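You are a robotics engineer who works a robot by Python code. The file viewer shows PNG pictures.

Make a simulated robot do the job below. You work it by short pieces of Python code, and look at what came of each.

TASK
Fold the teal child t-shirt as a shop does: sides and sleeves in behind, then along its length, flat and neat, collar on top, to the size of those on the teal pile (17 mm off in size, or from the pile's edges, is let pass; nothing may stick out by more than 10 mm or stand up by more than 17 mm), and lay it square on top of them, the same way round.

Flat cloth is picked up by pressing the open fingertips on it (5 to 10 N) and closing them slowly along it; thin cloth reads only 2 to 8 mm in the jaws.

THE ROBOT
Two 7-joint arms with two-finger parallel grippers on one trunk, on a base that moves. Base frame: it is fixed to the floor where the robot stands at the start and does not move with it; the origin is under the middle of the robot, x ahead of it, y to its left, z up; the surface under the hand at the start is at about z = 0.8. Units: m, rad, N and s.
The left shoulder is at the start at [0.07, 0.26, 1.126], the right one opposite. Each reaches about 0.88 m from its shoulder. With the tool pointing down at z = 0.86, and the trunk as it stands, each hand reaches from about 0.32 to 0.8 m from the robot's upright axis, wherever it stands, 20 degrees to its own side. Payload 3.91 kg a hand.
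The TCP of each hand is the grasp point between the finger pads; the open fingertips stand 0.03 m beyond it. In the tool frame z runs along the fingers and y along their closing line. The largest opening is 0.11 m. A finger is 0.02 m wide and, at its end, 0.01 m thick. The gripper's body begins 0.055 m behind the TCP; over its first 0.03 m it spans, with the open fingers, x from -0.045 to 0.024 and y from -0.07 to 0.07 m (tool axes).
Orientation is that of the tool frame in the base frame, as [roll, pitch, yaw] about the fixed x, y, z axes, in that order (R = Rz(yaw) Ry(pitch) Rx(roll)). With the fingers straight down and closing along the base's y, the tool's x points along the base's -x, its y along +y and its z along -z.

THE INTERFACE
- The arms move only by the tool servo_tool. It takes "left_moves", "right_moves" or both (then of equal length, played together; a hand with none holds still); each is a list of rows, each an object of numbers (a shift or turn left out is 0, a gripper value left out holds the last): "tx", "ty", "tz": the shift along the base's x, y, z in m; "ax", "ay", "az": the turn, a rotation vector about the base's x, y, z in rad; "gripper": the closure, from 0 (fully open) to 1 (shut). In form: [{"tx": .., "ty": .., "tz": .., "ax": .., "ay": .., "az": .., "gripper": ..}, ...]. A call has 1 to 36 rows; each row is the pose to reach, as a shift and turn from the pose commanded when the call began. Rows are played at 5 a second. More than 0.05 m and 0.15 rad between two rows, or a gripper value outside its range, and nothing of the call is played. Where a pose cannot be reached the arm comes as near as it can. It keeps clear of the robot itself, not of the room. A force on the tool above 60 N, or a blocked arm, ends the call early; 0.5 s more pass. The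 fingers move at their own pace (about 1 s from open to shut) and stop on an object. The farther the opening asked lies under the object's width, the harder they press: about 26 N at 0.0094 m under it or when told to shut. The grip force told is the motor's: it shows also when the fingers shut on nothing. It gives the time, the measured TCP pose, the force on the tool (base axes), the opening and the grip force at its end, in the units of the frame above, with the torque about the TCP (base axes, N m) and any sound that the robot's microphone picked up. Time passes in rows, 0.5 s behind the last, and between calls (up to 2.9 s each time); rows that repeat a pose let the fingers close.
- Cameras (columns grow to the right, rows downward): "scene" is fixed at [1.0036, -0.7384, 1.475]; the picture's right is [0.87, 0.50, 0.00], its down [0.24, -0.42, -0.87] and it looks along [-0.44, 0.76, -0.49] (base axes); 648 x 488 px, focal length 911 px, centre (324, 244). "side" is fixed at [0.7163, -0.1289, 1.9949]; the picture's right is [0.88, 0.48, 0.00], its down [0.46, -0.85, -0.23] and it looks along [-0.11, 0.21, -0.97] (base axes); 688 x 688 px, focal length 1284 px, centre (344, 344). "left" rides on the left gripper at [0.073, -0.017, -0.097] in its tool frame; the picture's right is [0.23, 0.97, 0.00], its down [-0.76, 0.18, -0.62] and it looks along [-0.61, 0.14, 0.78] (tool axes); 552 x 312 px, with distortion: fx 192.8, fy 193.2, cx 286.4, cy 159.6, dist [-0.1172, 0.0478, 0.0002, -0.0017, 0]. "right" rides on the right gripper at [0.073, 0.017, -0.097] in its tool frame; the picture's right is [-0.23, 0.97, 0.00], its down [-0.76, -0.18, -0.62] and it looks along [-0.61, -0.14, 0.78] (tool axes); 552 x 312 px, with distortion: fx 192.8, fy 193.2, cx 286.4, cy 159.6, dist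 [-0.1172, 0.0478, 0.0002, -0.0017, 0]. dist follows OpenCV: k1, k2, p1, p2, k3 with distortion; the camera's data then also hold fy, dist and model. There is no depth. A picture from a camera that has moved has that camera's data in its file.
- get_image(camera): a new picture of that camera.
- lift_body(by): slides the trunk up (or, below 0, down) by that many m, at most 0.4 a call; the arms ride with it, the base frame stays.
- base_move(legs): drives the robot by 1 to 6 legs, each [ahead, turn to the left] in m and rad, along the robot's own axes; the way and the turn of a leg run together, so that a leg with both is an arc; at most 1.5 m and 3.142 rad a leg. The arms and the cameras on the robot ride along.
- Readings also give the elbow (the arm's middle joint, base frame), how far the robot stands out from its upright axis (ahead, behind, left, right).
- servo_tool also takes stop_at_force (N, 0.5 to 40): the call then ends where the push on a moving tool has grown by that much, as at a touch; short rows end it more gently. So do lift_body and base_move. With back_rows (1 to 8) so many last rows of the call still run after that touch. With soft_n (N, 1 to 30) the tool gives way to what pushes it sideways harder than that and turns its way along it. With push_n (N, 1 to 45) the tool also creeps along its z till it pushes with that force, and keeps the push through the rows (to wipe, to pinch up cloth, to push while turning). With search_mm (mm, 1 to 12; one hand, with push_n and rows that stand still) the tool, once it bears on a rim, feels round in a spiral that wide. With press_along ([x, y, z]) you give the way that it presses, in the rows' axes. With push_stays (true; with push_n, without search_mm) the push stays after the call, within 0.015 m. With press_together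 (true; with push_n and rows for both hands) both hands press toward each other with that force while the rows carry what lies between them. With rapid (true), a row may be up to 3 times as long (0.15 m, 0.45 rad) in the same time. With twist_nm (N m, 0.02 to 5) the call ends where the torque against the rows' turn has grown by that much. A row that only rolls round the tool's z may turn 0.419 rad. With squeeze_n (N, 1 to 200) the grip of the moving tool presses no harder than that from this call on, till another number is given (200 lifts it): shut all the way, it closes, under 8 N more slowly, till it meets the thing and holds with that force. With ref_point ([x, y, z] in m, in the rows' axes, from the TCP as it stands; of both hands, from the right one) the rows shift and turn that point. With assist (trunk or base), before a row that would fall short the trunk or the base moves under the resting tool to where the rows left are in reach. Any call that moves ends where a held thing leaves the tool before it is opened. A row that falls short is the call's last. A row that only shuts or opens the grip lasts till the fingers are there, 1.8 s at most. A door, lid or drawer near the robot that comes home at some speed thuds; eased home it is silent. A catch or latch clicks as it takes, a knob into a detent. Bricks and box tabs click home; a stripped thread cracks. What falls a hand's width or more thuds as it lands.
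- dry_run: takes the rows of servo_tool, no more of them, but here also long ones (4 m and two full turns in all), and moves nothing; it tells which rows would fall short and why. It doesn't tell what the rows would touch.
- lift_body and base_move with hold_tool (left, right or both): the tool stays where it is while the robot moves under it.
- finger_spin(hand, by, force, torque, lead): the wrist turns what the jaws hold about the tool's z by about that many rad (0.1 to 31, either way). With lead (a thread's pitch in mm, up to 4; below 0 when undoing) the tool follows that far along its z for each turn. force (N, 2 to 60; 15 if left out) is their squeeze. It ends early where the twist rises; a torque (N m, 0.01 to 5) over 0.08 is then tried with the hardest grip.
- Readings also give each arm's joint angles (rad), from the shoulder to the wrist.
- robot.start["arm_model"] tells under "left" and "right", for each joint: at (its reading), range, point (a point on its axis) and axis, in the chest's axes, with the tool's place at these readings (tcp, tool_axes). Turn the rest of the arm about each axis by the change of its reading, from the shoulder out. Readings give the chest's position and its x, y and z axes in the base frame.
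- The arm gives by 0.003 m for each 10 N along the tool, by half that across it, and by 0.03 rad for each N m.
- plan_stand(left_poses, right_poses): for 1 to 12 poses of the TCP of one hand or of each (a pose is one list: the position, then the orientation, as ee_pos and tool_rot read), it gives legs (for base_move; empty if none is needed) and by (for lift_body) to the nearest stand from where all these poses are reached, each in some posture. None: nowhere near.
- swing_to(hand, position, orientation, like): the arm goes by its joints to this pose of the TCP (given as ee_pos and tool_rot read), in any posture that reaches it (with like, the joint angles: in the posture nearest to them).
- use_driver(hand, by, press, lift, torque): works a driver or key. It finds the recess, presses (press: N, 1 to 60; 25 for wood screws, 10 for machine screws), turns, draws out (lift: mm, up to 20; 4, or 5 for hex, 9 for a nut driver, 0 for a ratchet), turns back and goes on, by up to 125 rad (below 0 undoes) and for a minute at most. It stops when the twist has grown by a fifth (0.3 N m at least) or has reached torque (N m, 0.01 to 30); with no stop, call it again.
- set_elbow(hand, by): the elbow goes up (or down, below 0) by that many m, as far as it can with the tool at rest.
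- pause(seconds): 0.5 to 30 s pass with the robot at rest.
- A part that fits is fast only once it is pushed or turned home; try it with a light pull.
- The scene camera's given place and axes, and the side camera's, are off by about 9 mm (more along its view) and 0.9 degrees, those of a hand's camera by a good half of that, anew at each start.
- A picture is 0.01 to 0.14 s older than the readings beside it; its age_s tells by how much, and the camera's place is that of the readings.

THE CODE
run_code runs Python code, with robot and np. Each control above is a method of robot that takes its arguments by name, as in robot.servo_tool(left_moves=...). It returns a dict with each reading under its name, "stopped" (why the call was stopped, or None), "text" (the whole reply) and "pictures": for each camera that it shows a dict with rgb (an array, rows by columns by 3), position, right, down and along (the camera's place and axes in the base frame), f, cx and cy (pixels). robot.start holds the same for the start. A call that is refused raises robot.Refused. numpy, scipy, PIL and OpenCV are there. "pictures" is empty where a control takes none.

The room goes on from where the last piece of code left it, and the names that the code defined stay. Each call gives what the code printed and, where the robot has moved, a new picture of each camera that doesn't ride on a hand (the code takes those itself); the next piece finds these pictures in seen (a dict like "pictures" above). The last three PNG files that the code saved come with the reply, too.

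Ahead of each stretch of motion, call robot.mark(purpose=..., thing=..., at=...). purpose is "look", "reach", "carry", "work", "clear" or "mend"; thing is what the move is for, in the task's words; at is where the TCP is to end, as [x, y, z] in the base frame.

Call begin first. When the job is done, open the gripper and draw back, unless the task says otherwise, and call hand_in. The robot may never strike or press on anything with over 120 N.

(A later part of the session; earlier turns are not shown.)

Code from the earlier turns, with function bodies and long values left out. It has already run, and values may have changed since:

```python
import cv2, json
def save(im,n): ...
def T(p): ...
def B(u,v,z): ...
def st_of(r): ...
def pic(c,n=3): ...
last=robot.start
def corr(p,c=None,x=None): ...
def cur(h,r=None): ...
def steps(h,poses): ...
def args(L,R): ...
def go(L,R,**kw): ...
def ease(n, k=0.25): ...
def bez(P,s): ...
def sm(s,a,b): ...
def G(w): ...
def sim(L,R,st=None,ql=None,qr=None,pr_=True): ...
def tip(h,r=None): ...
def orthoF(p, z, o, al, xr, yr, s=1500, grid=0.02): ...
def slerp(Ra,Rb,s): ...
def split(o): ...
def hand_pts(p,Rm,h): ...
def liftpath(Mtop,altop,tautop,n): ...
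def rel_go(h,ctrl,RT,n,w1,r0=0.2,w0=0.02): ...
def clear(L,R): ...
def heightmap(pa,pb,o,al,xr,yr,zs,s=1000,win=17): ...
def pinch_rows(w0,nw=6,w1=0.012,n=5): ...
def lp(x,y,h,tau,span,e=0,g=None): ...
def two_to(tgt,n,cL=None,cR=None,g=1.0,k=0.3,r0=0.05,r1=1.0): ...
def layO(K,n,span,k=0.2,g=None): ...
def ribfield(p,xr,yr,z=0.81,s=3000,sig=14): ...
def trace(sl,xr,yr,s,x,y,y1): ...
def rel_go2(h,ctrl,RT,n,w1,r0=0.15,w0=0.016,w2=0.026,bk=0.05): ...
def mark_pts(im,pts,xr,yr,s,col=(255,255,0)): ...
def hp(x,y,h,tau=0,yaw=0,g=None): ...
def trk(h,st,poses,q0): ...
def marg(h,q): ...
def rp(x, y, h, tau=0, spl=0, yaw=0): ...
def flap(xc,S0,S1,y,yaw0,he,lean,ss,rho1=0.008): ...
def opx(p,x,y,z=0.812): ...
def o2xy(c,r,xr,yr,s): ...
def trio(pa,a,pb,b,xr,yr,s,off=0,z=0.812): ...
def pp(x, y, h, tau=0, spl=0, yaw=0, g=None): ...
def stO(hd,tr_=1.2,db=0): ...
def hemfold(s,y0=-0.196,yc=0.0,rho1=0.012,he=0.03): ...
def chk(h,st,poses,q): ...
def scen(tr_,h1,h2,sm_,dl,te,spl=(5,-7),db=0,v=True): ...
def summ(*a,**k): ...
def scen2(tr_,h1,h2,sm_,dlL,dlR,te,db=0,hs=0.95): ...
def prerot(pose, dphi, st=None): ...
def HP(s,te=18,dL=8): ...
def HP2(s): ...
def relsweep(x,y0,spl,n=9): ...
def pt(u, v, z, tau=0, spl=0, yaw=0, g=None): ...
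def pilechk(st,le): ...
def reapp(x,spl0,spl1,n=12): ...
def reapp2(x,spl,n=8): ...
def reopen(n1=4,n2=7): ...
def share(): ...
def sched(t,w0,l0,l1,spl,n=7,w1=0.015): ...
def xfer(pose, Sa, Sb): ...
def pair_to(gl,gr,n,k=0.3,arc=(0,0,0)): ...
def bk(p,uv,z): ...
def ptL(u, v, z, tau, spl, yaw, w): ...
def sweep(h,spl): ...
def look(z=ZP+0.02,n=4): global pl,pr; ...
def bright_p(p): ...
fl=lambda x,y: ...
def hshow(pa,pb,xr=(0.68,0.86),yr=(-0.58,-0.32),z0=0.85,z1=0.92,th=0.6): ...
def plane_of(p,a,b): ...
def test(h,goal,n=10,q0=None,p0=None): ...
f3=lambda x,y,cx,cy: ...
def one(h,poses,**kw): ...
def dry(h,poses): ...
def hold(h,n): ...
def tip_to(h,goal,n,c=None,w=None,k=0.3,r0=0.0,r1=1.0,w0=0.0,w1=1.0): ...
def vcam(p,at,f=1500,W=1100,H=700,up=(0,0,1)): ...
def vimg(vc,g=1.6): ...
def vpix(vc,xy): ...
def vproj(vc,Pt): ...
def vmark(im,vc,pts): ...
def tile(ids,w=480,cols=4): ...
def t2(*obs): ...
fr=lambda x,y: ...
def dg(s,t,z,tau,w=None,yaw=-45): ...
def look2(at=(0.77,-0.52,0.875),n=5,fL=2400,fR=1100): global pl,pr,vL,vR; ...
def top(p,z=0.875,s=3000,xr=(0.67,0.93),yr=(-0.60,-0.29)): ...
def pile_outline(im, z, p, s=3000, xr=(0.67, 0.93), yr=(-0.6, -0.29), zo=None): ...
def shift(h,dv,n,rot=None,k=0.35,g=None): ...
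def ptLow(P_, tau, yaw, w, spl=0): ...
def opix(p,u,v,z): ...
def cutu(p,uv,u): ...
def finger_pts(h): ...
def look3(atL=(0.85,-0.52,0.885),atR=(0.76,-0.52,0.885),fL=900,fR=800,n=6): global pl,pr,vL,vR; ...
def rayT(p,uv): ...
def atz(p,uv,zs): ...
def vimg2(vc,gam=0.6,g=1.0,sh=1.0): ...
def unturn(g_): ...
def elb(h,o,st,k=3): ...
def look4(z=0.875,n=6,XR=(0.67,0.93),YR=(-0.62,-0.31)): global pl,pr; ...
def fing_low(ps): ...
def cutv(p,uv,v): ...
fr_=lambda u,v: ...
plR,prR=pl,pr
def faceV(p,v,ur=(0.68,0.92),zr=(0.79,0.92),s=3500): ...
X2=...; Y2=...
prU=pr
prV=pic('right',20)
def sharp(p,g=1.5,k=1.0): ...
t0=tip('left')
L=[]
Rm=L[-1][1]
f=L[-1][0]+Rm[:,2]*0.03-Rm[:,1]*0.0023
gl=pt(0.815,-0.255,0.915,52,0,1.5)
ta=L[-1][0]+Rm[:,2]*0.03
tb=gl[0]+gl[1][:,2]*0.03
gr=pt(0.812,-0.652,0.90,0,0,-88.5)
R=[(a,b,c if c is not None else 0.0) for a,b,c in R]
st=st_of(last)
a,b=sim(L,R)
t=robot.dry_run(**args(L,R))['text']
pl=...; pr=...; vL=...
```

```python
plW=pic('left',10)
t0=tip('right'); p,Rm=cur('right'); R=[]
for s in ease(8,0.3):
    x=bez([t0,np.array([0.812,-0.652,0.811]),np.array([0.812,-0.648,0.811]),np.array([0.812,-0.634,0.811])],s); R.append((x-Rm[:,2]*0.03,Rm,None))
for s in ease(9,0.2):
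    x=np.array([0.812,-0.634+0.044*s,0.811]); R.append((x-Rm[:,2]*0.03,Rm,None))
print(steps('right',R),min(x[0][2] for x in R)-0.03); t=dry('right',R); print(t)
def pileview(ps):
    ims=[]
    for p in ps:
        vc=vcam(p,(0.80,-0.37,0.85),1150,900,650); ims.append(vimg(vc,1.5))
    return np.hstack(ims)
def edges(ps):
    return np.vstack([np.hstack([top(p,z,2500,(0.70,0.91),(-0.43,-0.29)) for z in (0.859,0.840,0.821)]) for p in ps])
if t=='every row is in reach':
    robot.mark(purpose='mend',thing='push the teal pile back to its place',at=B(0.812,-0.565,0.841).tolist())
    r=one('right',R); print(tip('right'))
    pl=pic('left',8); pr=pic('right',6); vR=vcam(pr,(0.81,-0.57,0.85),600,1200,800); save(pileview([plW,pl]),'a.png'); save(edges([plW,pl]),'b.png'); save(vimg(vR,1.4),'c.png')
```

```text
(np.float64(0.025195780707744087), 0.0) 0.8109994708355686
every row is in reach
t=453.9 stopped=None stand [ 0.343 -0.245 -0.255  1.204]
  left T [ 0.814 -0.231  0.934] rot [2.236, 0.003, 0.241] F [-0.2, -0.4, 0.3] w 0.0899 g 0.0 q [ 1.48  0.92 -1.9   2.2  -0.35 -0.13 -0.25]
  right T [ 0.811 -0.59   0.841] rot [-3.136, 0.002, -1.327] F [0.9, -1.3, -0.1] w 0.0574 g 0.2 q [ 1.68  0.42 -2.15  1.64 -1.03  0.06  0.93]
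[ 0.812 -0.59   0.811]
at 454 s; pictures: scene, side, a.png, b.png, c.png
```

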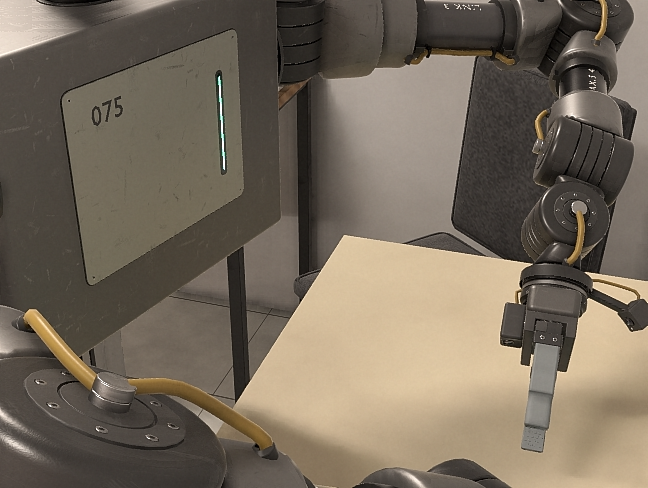

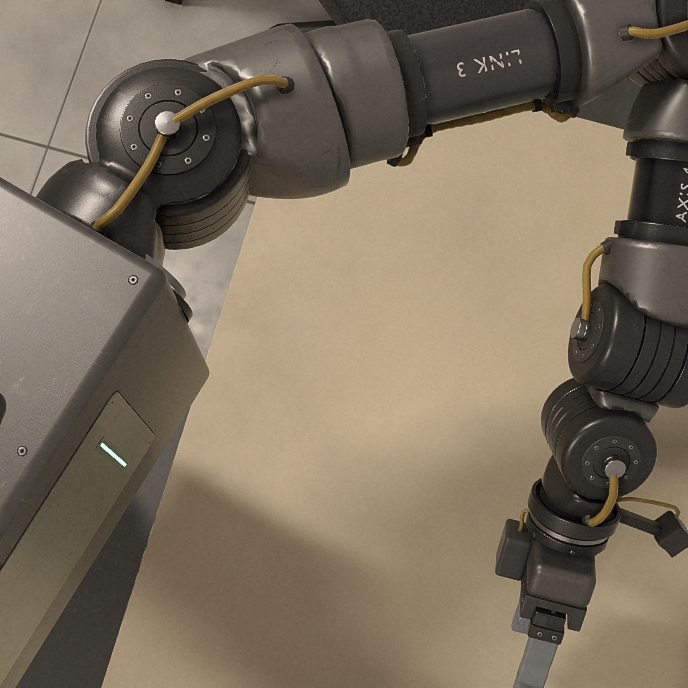

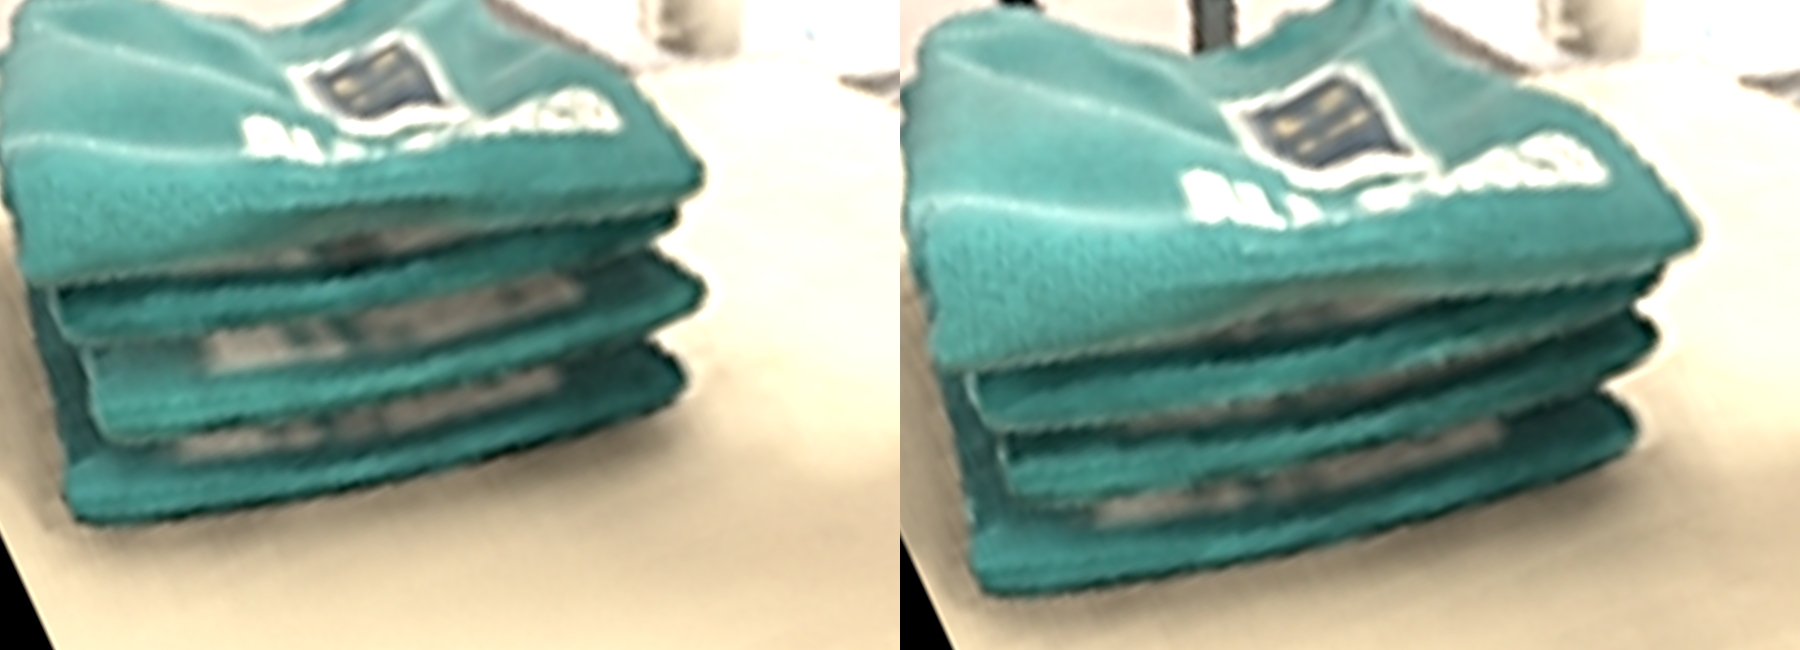

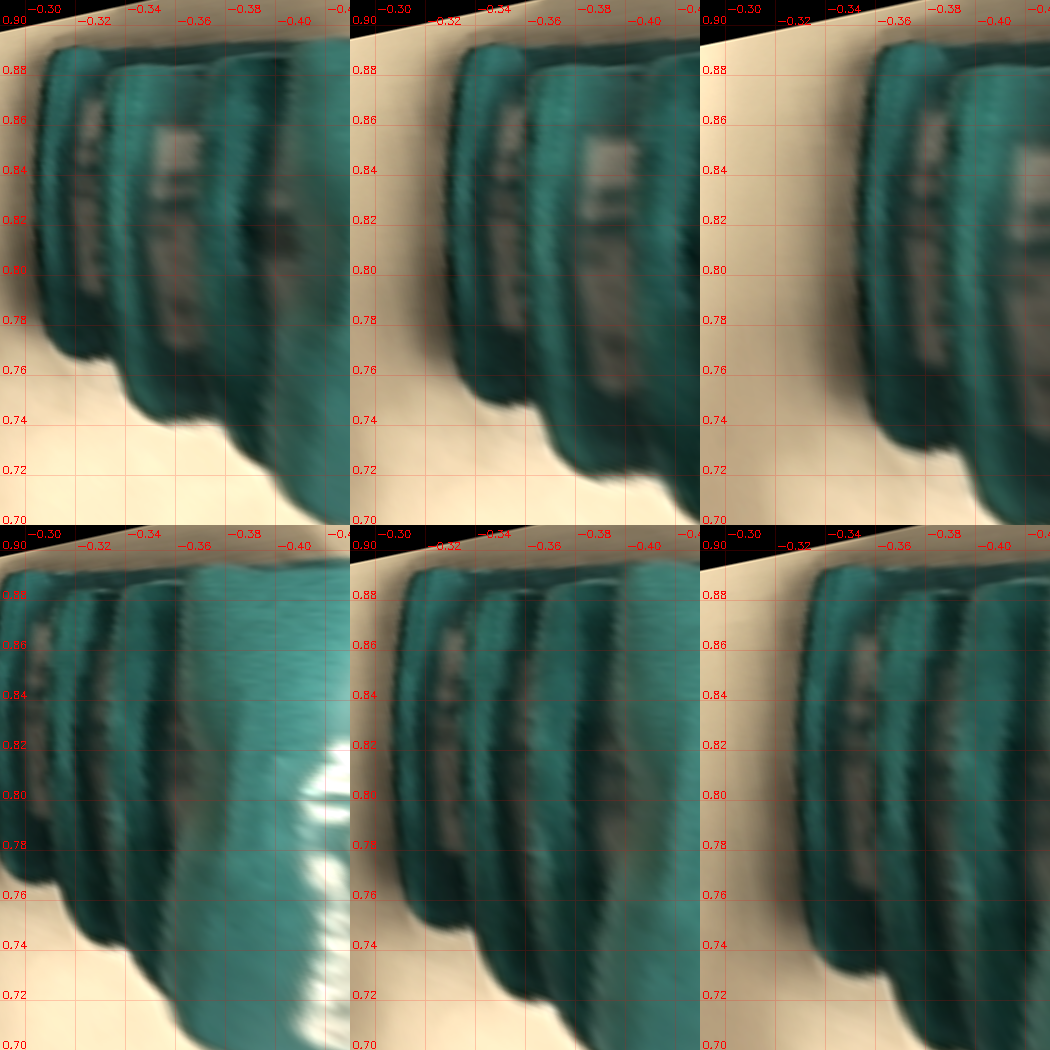

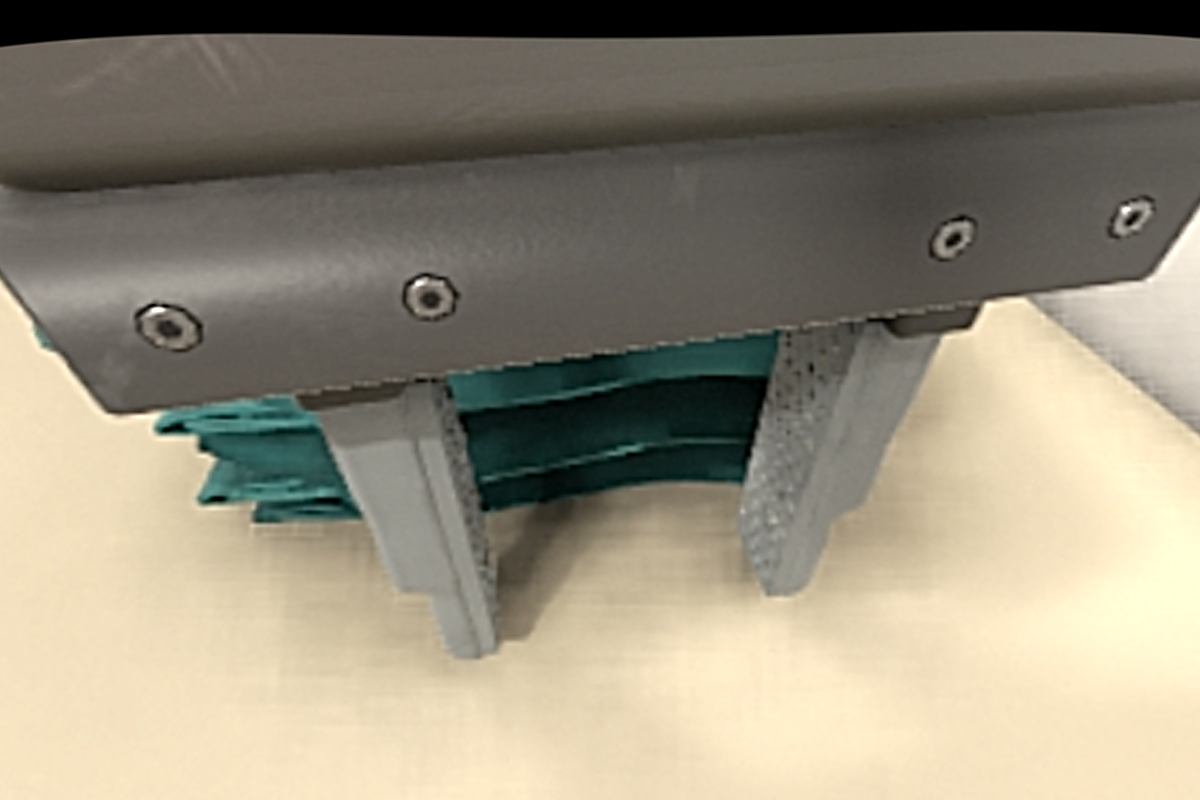

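```python
plX=pl
r=one('right',shift('right',(0,0.021,0),6)); print(tip('right'))
pl=pic('left',8); pr=pic('right',6); vR=vcam(pr,(0.81,-0.55,0.85),600,1200,800); save(pileview([plX,pl]),'a.png')
save(np.vstack([np.hstack([top(p,z,2500,(0.70,0.91),(-0.41,-0.27)) for z in (0.859,0.840,0.821)]) for p in (plR,pl)]),'b.png'); save(vimg(vR,1.4),'c.png')
```

```text
t=455.6 stopped=None stand [ 0.343 -0.245 -0.255  1.204]
  left T [ 0.814 -0.231  0.934] rot [2.236, 0.003, 0.241] F [-0.4, -0.5, 0.3] w 0.0899 g 0.1 q [ 1.48  0.92 -1.9   2.2  -0.35 -0.13 -0.25]
  right T [ 0.811 -0.57   0.841] rot [-3.138, 0.002, -1.327] F [0.1, -1.6, -0.1] w 0.0577 g 0.5 q [ 1.67  0.38 -2.13  1.65 -1.04  0.05  0.97]
[ 0.811 -0.57   0.811]
at 456 s; pictures: scene, side, a.png, b.png, c.png
```

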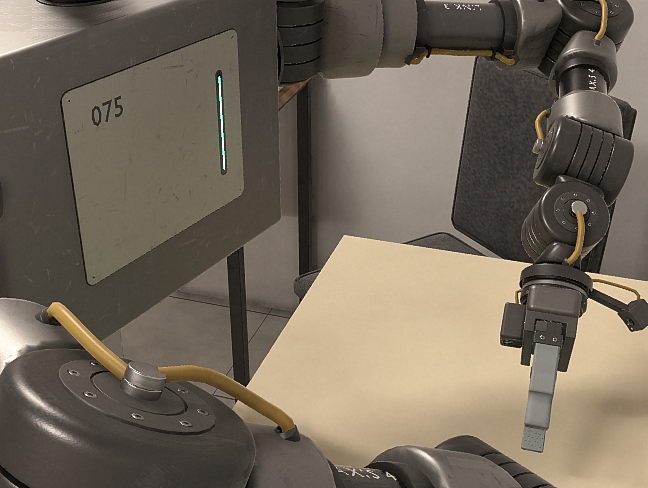

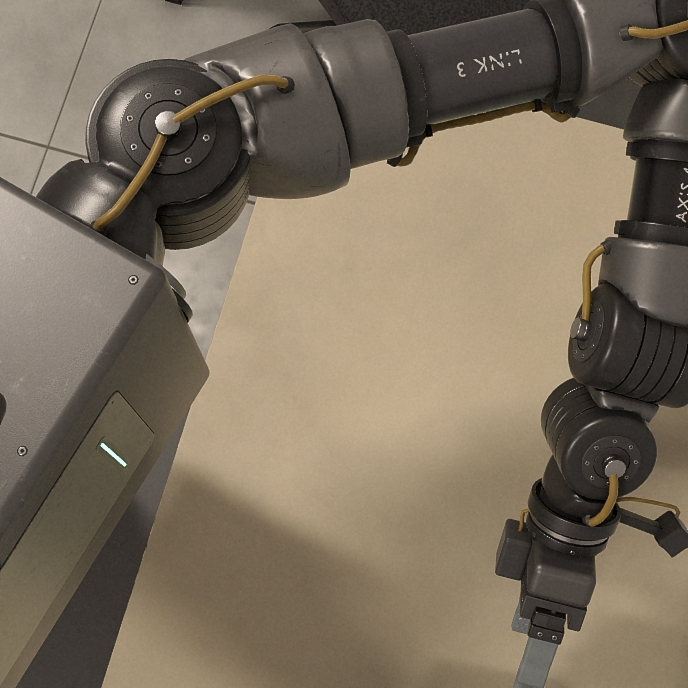

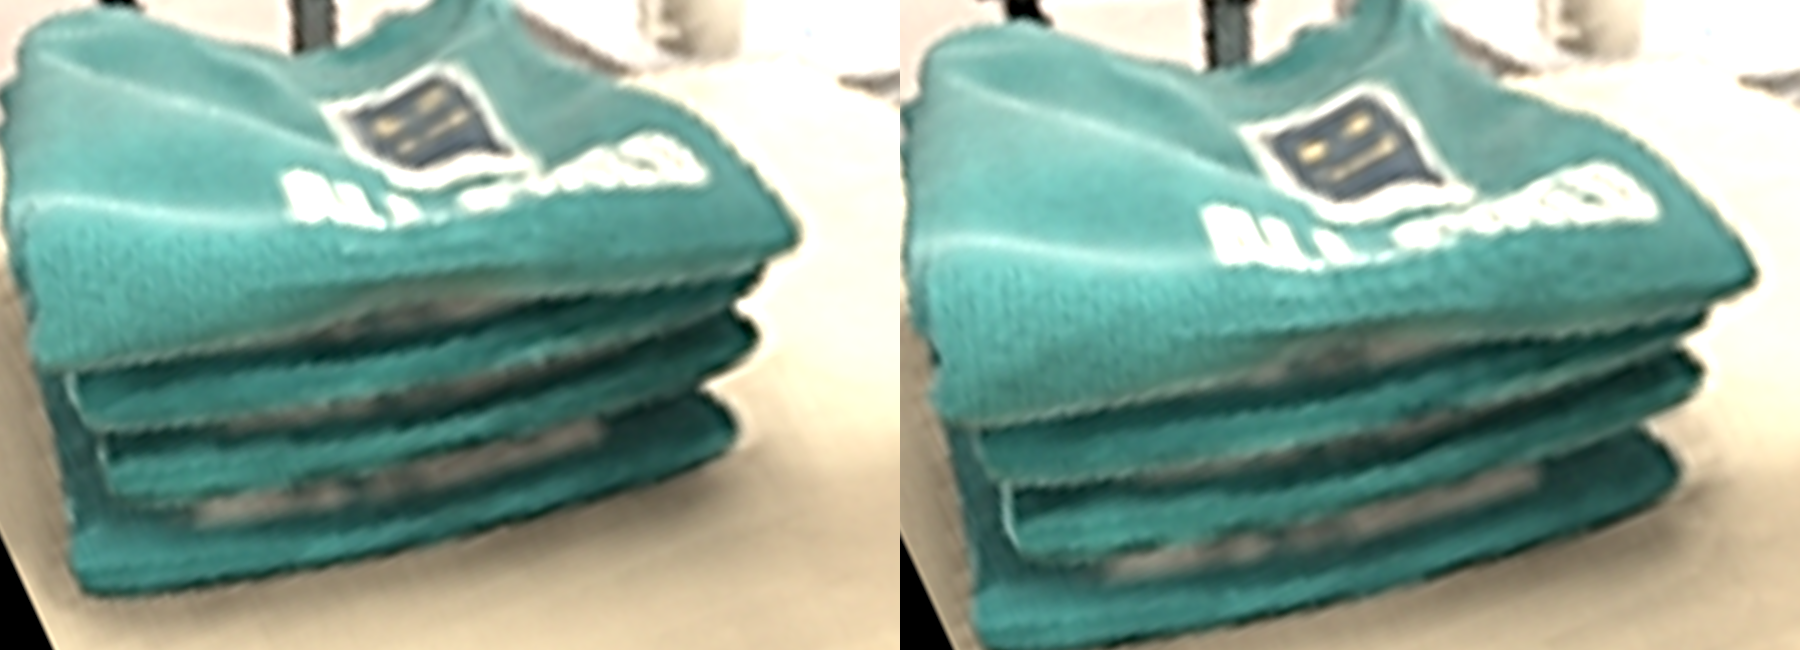

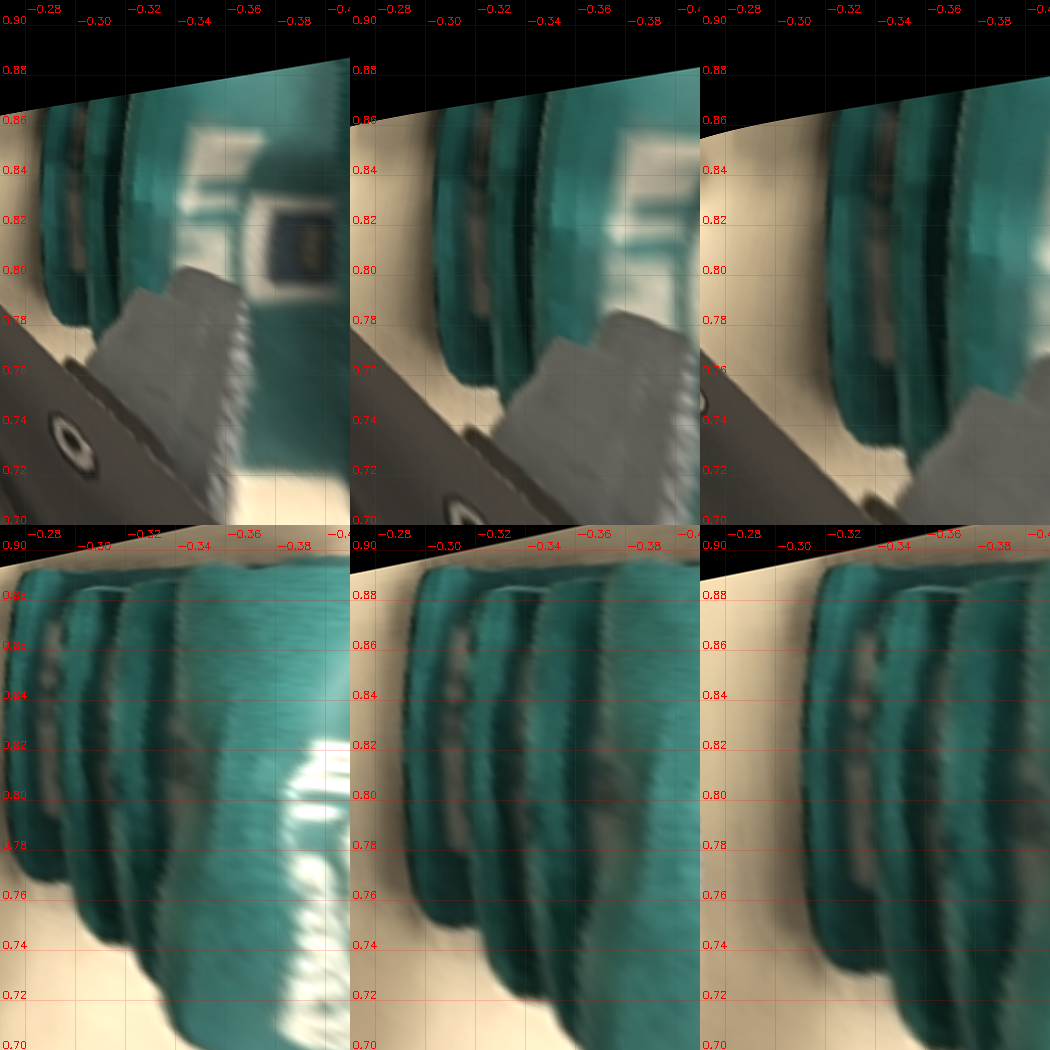

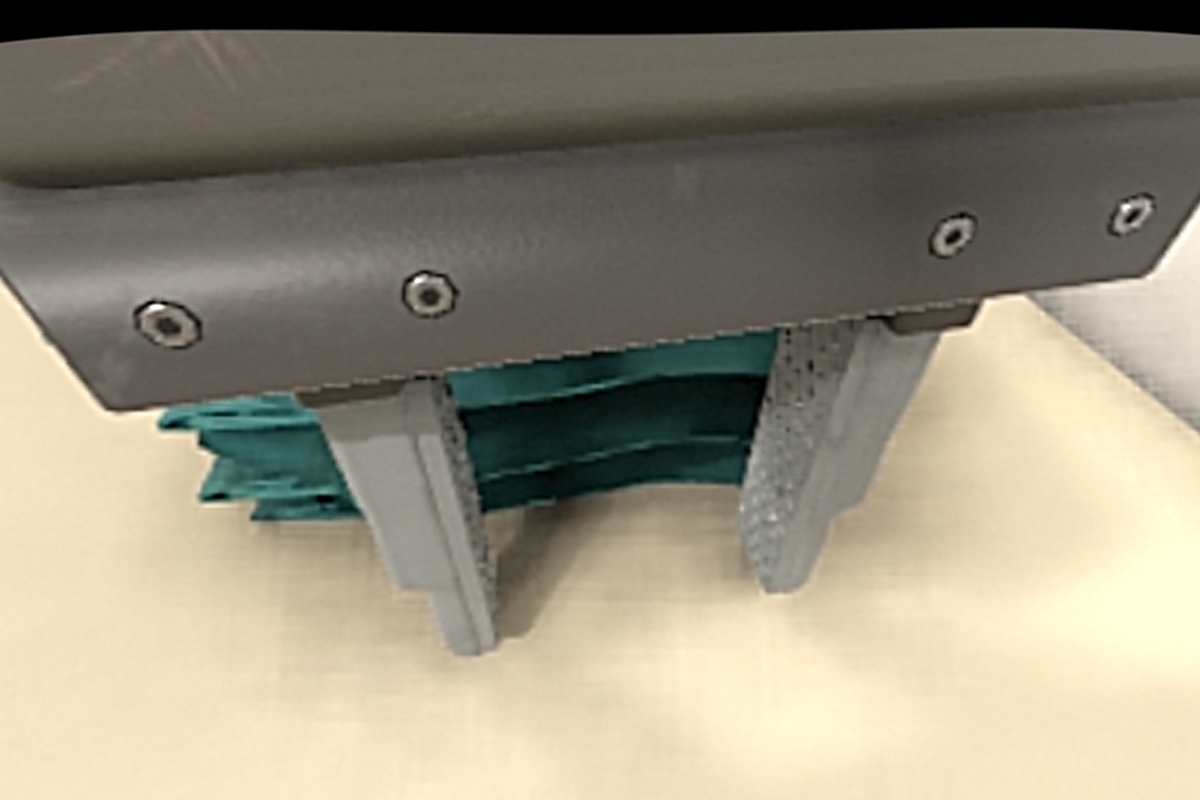

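```python
t0=tip('right'); gr=pt(0.803,-0.52,1.045,0,0,-88.5)
R=tip_to('right',gr,15,c=[t0+[0,-0.06,0.0],t0+[0,-0.05,0.16],(0.805,-0.56,1.045)],w=0.105,w0=0.35,k=0.25)
gl=pt(0.85,-0.335,1.0,10,2,0); L=tip_to('left',gl,15,c=[(0.83,-0.27,0.99)],w=0.11)
print(np.array([x[0]+x[1][:,2]*0.03 for x in R])[:8].round(3))
print(steps('left',L),steps('right',R),min(clear(L,R)),max(hand_pts(l[0],l[1],'left')[:,0].max() for l in L)); st=st_of(last); a,b=sim(L,R); print(elb('left',a,st)[::3].round(2).tolist())
t=robot.dry_run(**args(L,R))['text']; print(t)
if t=='every row is in reach' and min(clear(L,R))>0.02:
    robot.mark(purpose='reach',thing='top of the folded teal t-shirt, to smooth it',at=B(*gr[0]).tolist())
    r=go(L,R); XR,YR=(0.67,0.93),(-0.60,-0.29); look4(0.88,8,XR,YR)
```

```text
[[ 0.811 -0.574  0.811]
 [ 0.811 -0.583  0.814]
 [ 0.811 -0.593  0.824]
 [ 0.811 -0.602  0.844]
 [ 0.811 -0.606  0.87 ]
 [ 0.81  -0.606  0.899]
 [ 0.81  -0.601  0.929]
 [ 0.809 -0.594  0.959]]
(np.float64(0.013662139228575093), 0.06453991832021522) (np.float64(0.03042171821147066), 0.0004211001319126659) 0.089 0.9553485046907971
Lerr 0.0 Rerr 0.0 armdist 0.201 q end [ 1.96  0.22 -1.88  1.74 -1.1   0.33  0.26] [ 2.16  0.31 -2.04  1.8  -1.18  0.48  1.17]
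[[0.79, 0.2, 1.17], [0.81, 0.18, 1.18], [0.83, 0.12, 1.23], [0.84, 0.04, 1.29], [0.83, -0.03, 1.33]]
every row is in reach
t=459.4 stopped=None stand [ 0.343 -0.245 -0.255  1.201]
  left T [ 0.851 -0.33   1.03 ] rot [2.965, 0.037, 0.213] F [0.0, -0.1, 0.6] w 0.1081 g 0.1 q [ 2.    0.21 -1.92  1.75 -1.05  0.35  0.28]
  right T [ 0.803 -0.519  1.075] rot [3.138, -0.002, -1.335] F [0.2, -0.5, -0.6] w 0.1036 g 0.0 q [ 2.13  0.33 -1.98  1.79 -1.25  0.47  1.16]
at 459 s; pictures: scene, side, a.png, b.png
```

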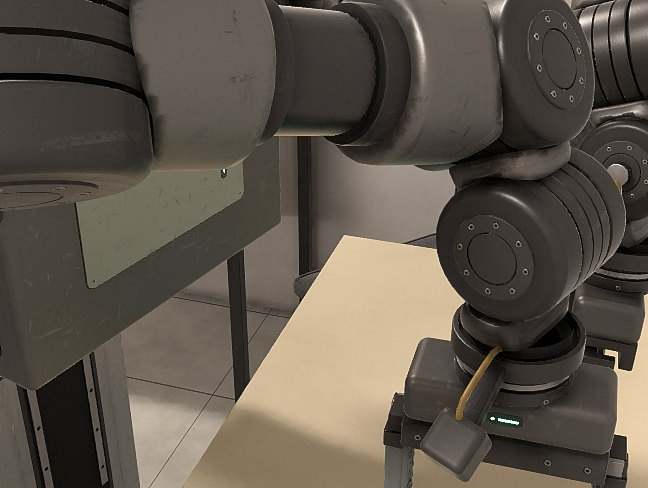

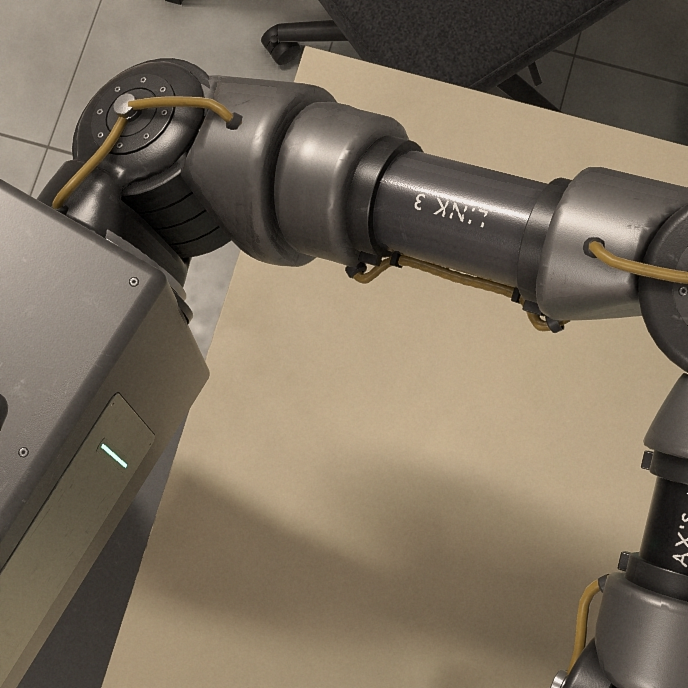

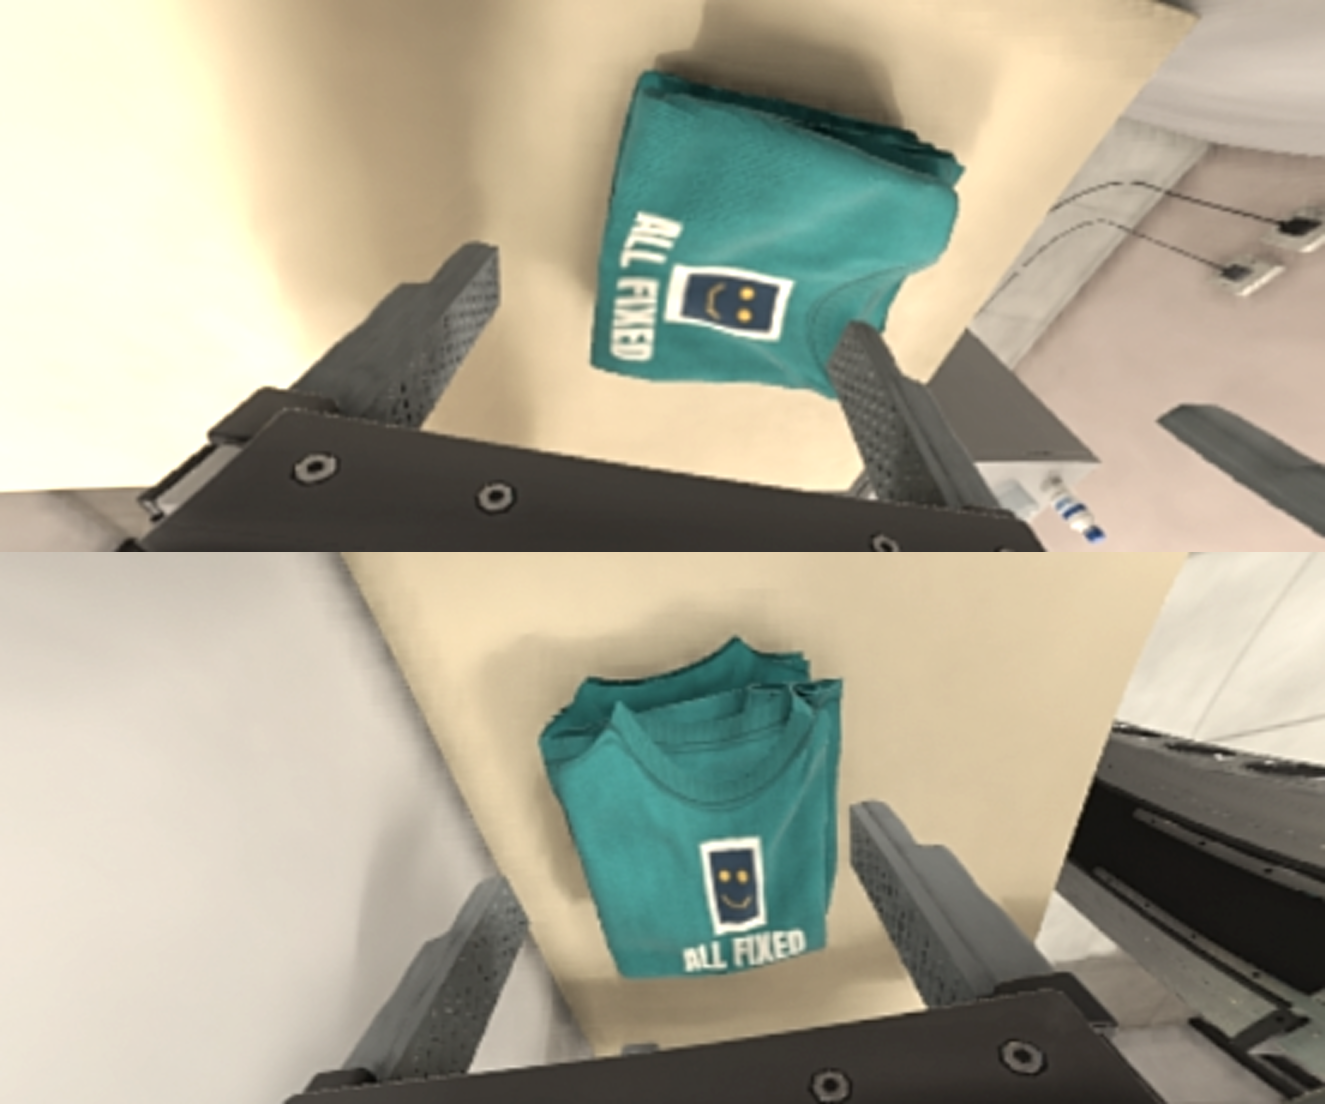

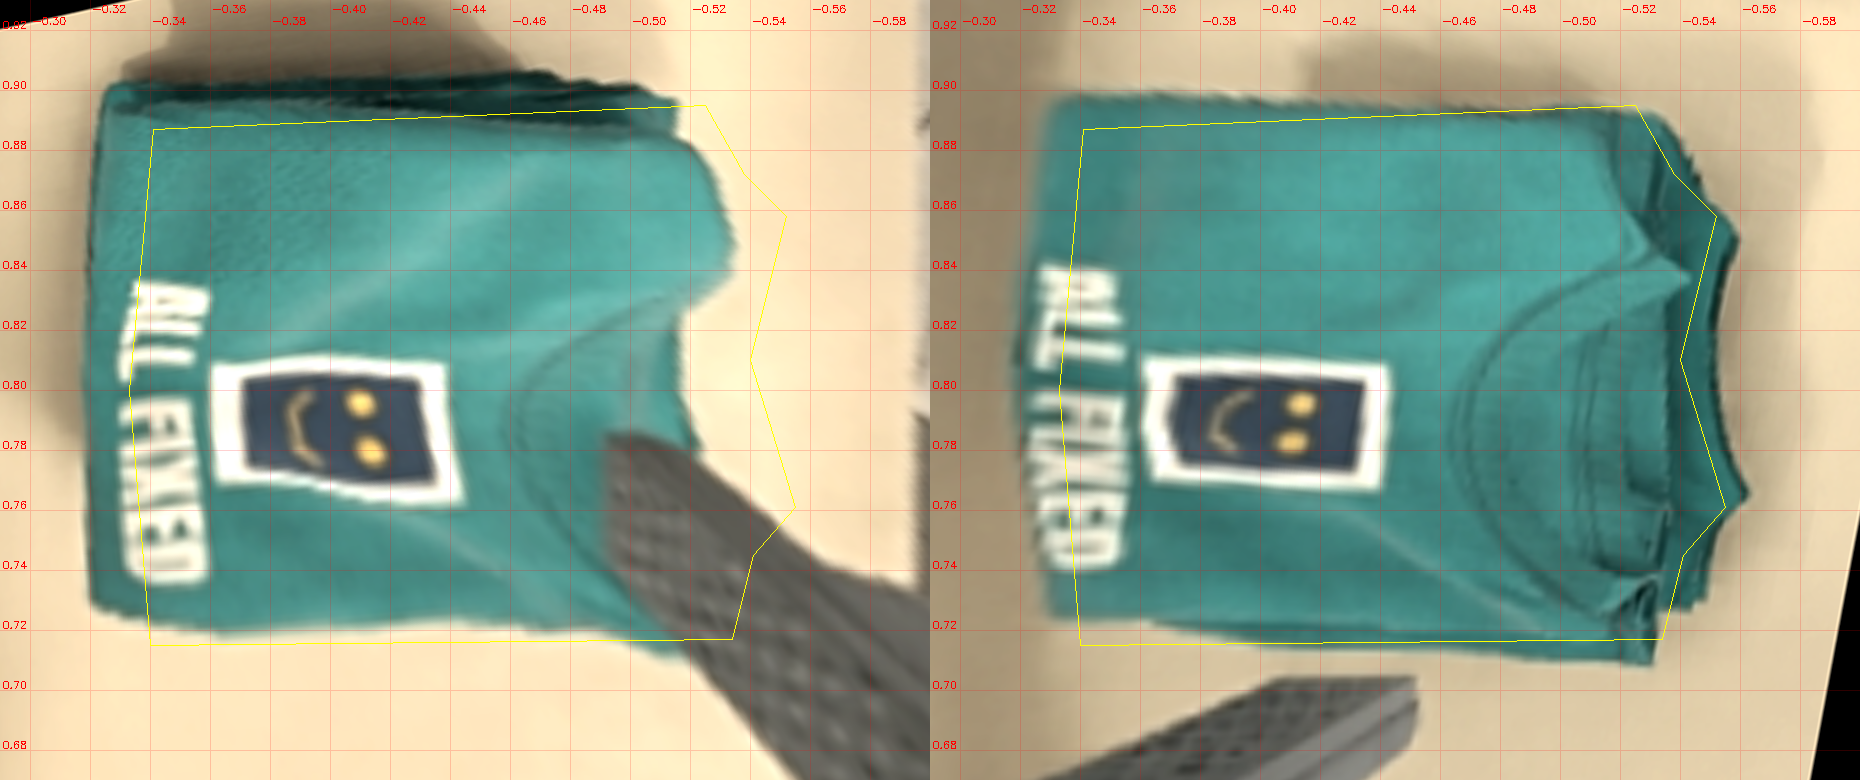

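```python
plY,prY=pic('left',16),pic('right',16)
save(hshow(plY,prY,(0.69,0.91),(-0.575,-0.305),0.86,0.92,0.55),'a.png')
save(orthoF(sharp(prY,1.6),0.885,(0,0),0,(0.695,0.905),(-0.575,-0.44),5500,0.01),'b.png')
# side silhouette from the earlier left view
for nm,q in [('far sh',(985,28)),('near tip',(1385,0))]:
    vc=vcam(plX,(0.80,-0.37,0.85),1150,900,650)
vc=vcam(plW,(0.80,-0.40,0.85),1000,1200,700)
for nm,q,v in [('far shoulder',(320,98),-0.575),('near tip',(615,75),-0.585),('near lump',(560,107),-0.59),('neck',(485,140),-0.58),('far fold',(262,232),-0.395),('far mid',(290,142),-0.48),('near fold bulge',(770,165),-0.42)]:
    print(nm,cutv(plW,vpix(vc,q),v))
```

```text
far shoulder [0.864, -0.575, 0.894]
near tip [0.731, -0.585, 0.894]
near lump [0.756, -0.59, 0.88]
neck [0.794, -0.58, 0.87]
far fold [0.891, -0.395, 0.899]
far mid [0.879, -0.48, 0.9]
near fold bulge [0.737, -0.42, 0.896]
at 459 s; pictures: a.png, b.png
```

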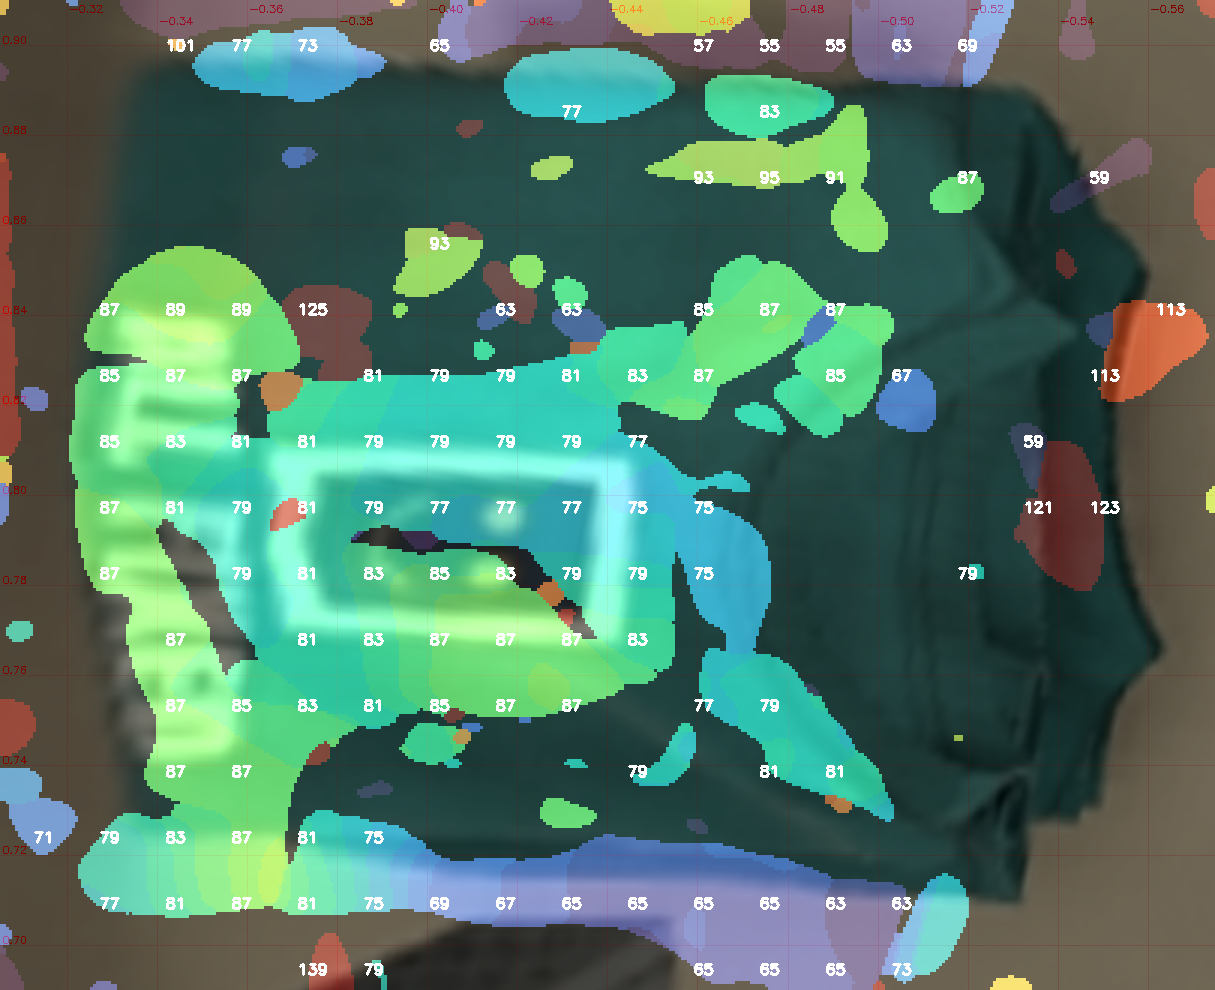

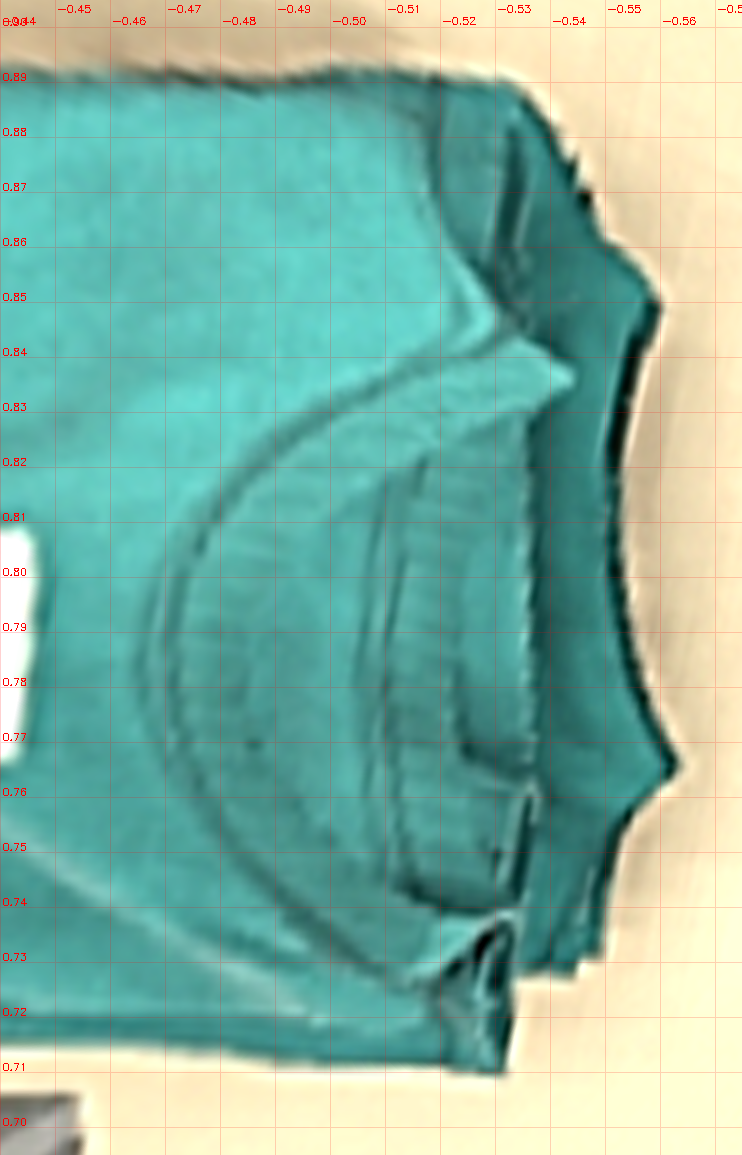

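```python
print(tip('left'),tip('right'))
```

```text
[ 0.85  -0.335  1.   ] [ 0.803 -0.519  1.045]
at 459 s; pictures: none, as the robot has not moved
```

```python
look4(0.882,6,(0.67,0.93),(-0.60,-0.29))
ps=pic('side',3); pc=pic('scene',3)
save(np.hstack([cv2.resize(ps['rgb'],(900,900)),cv2.resize(pc['rgb'],(1195,900))]),'c.png')
```

```text
at 459 s; pictures: a.png, b.png
```

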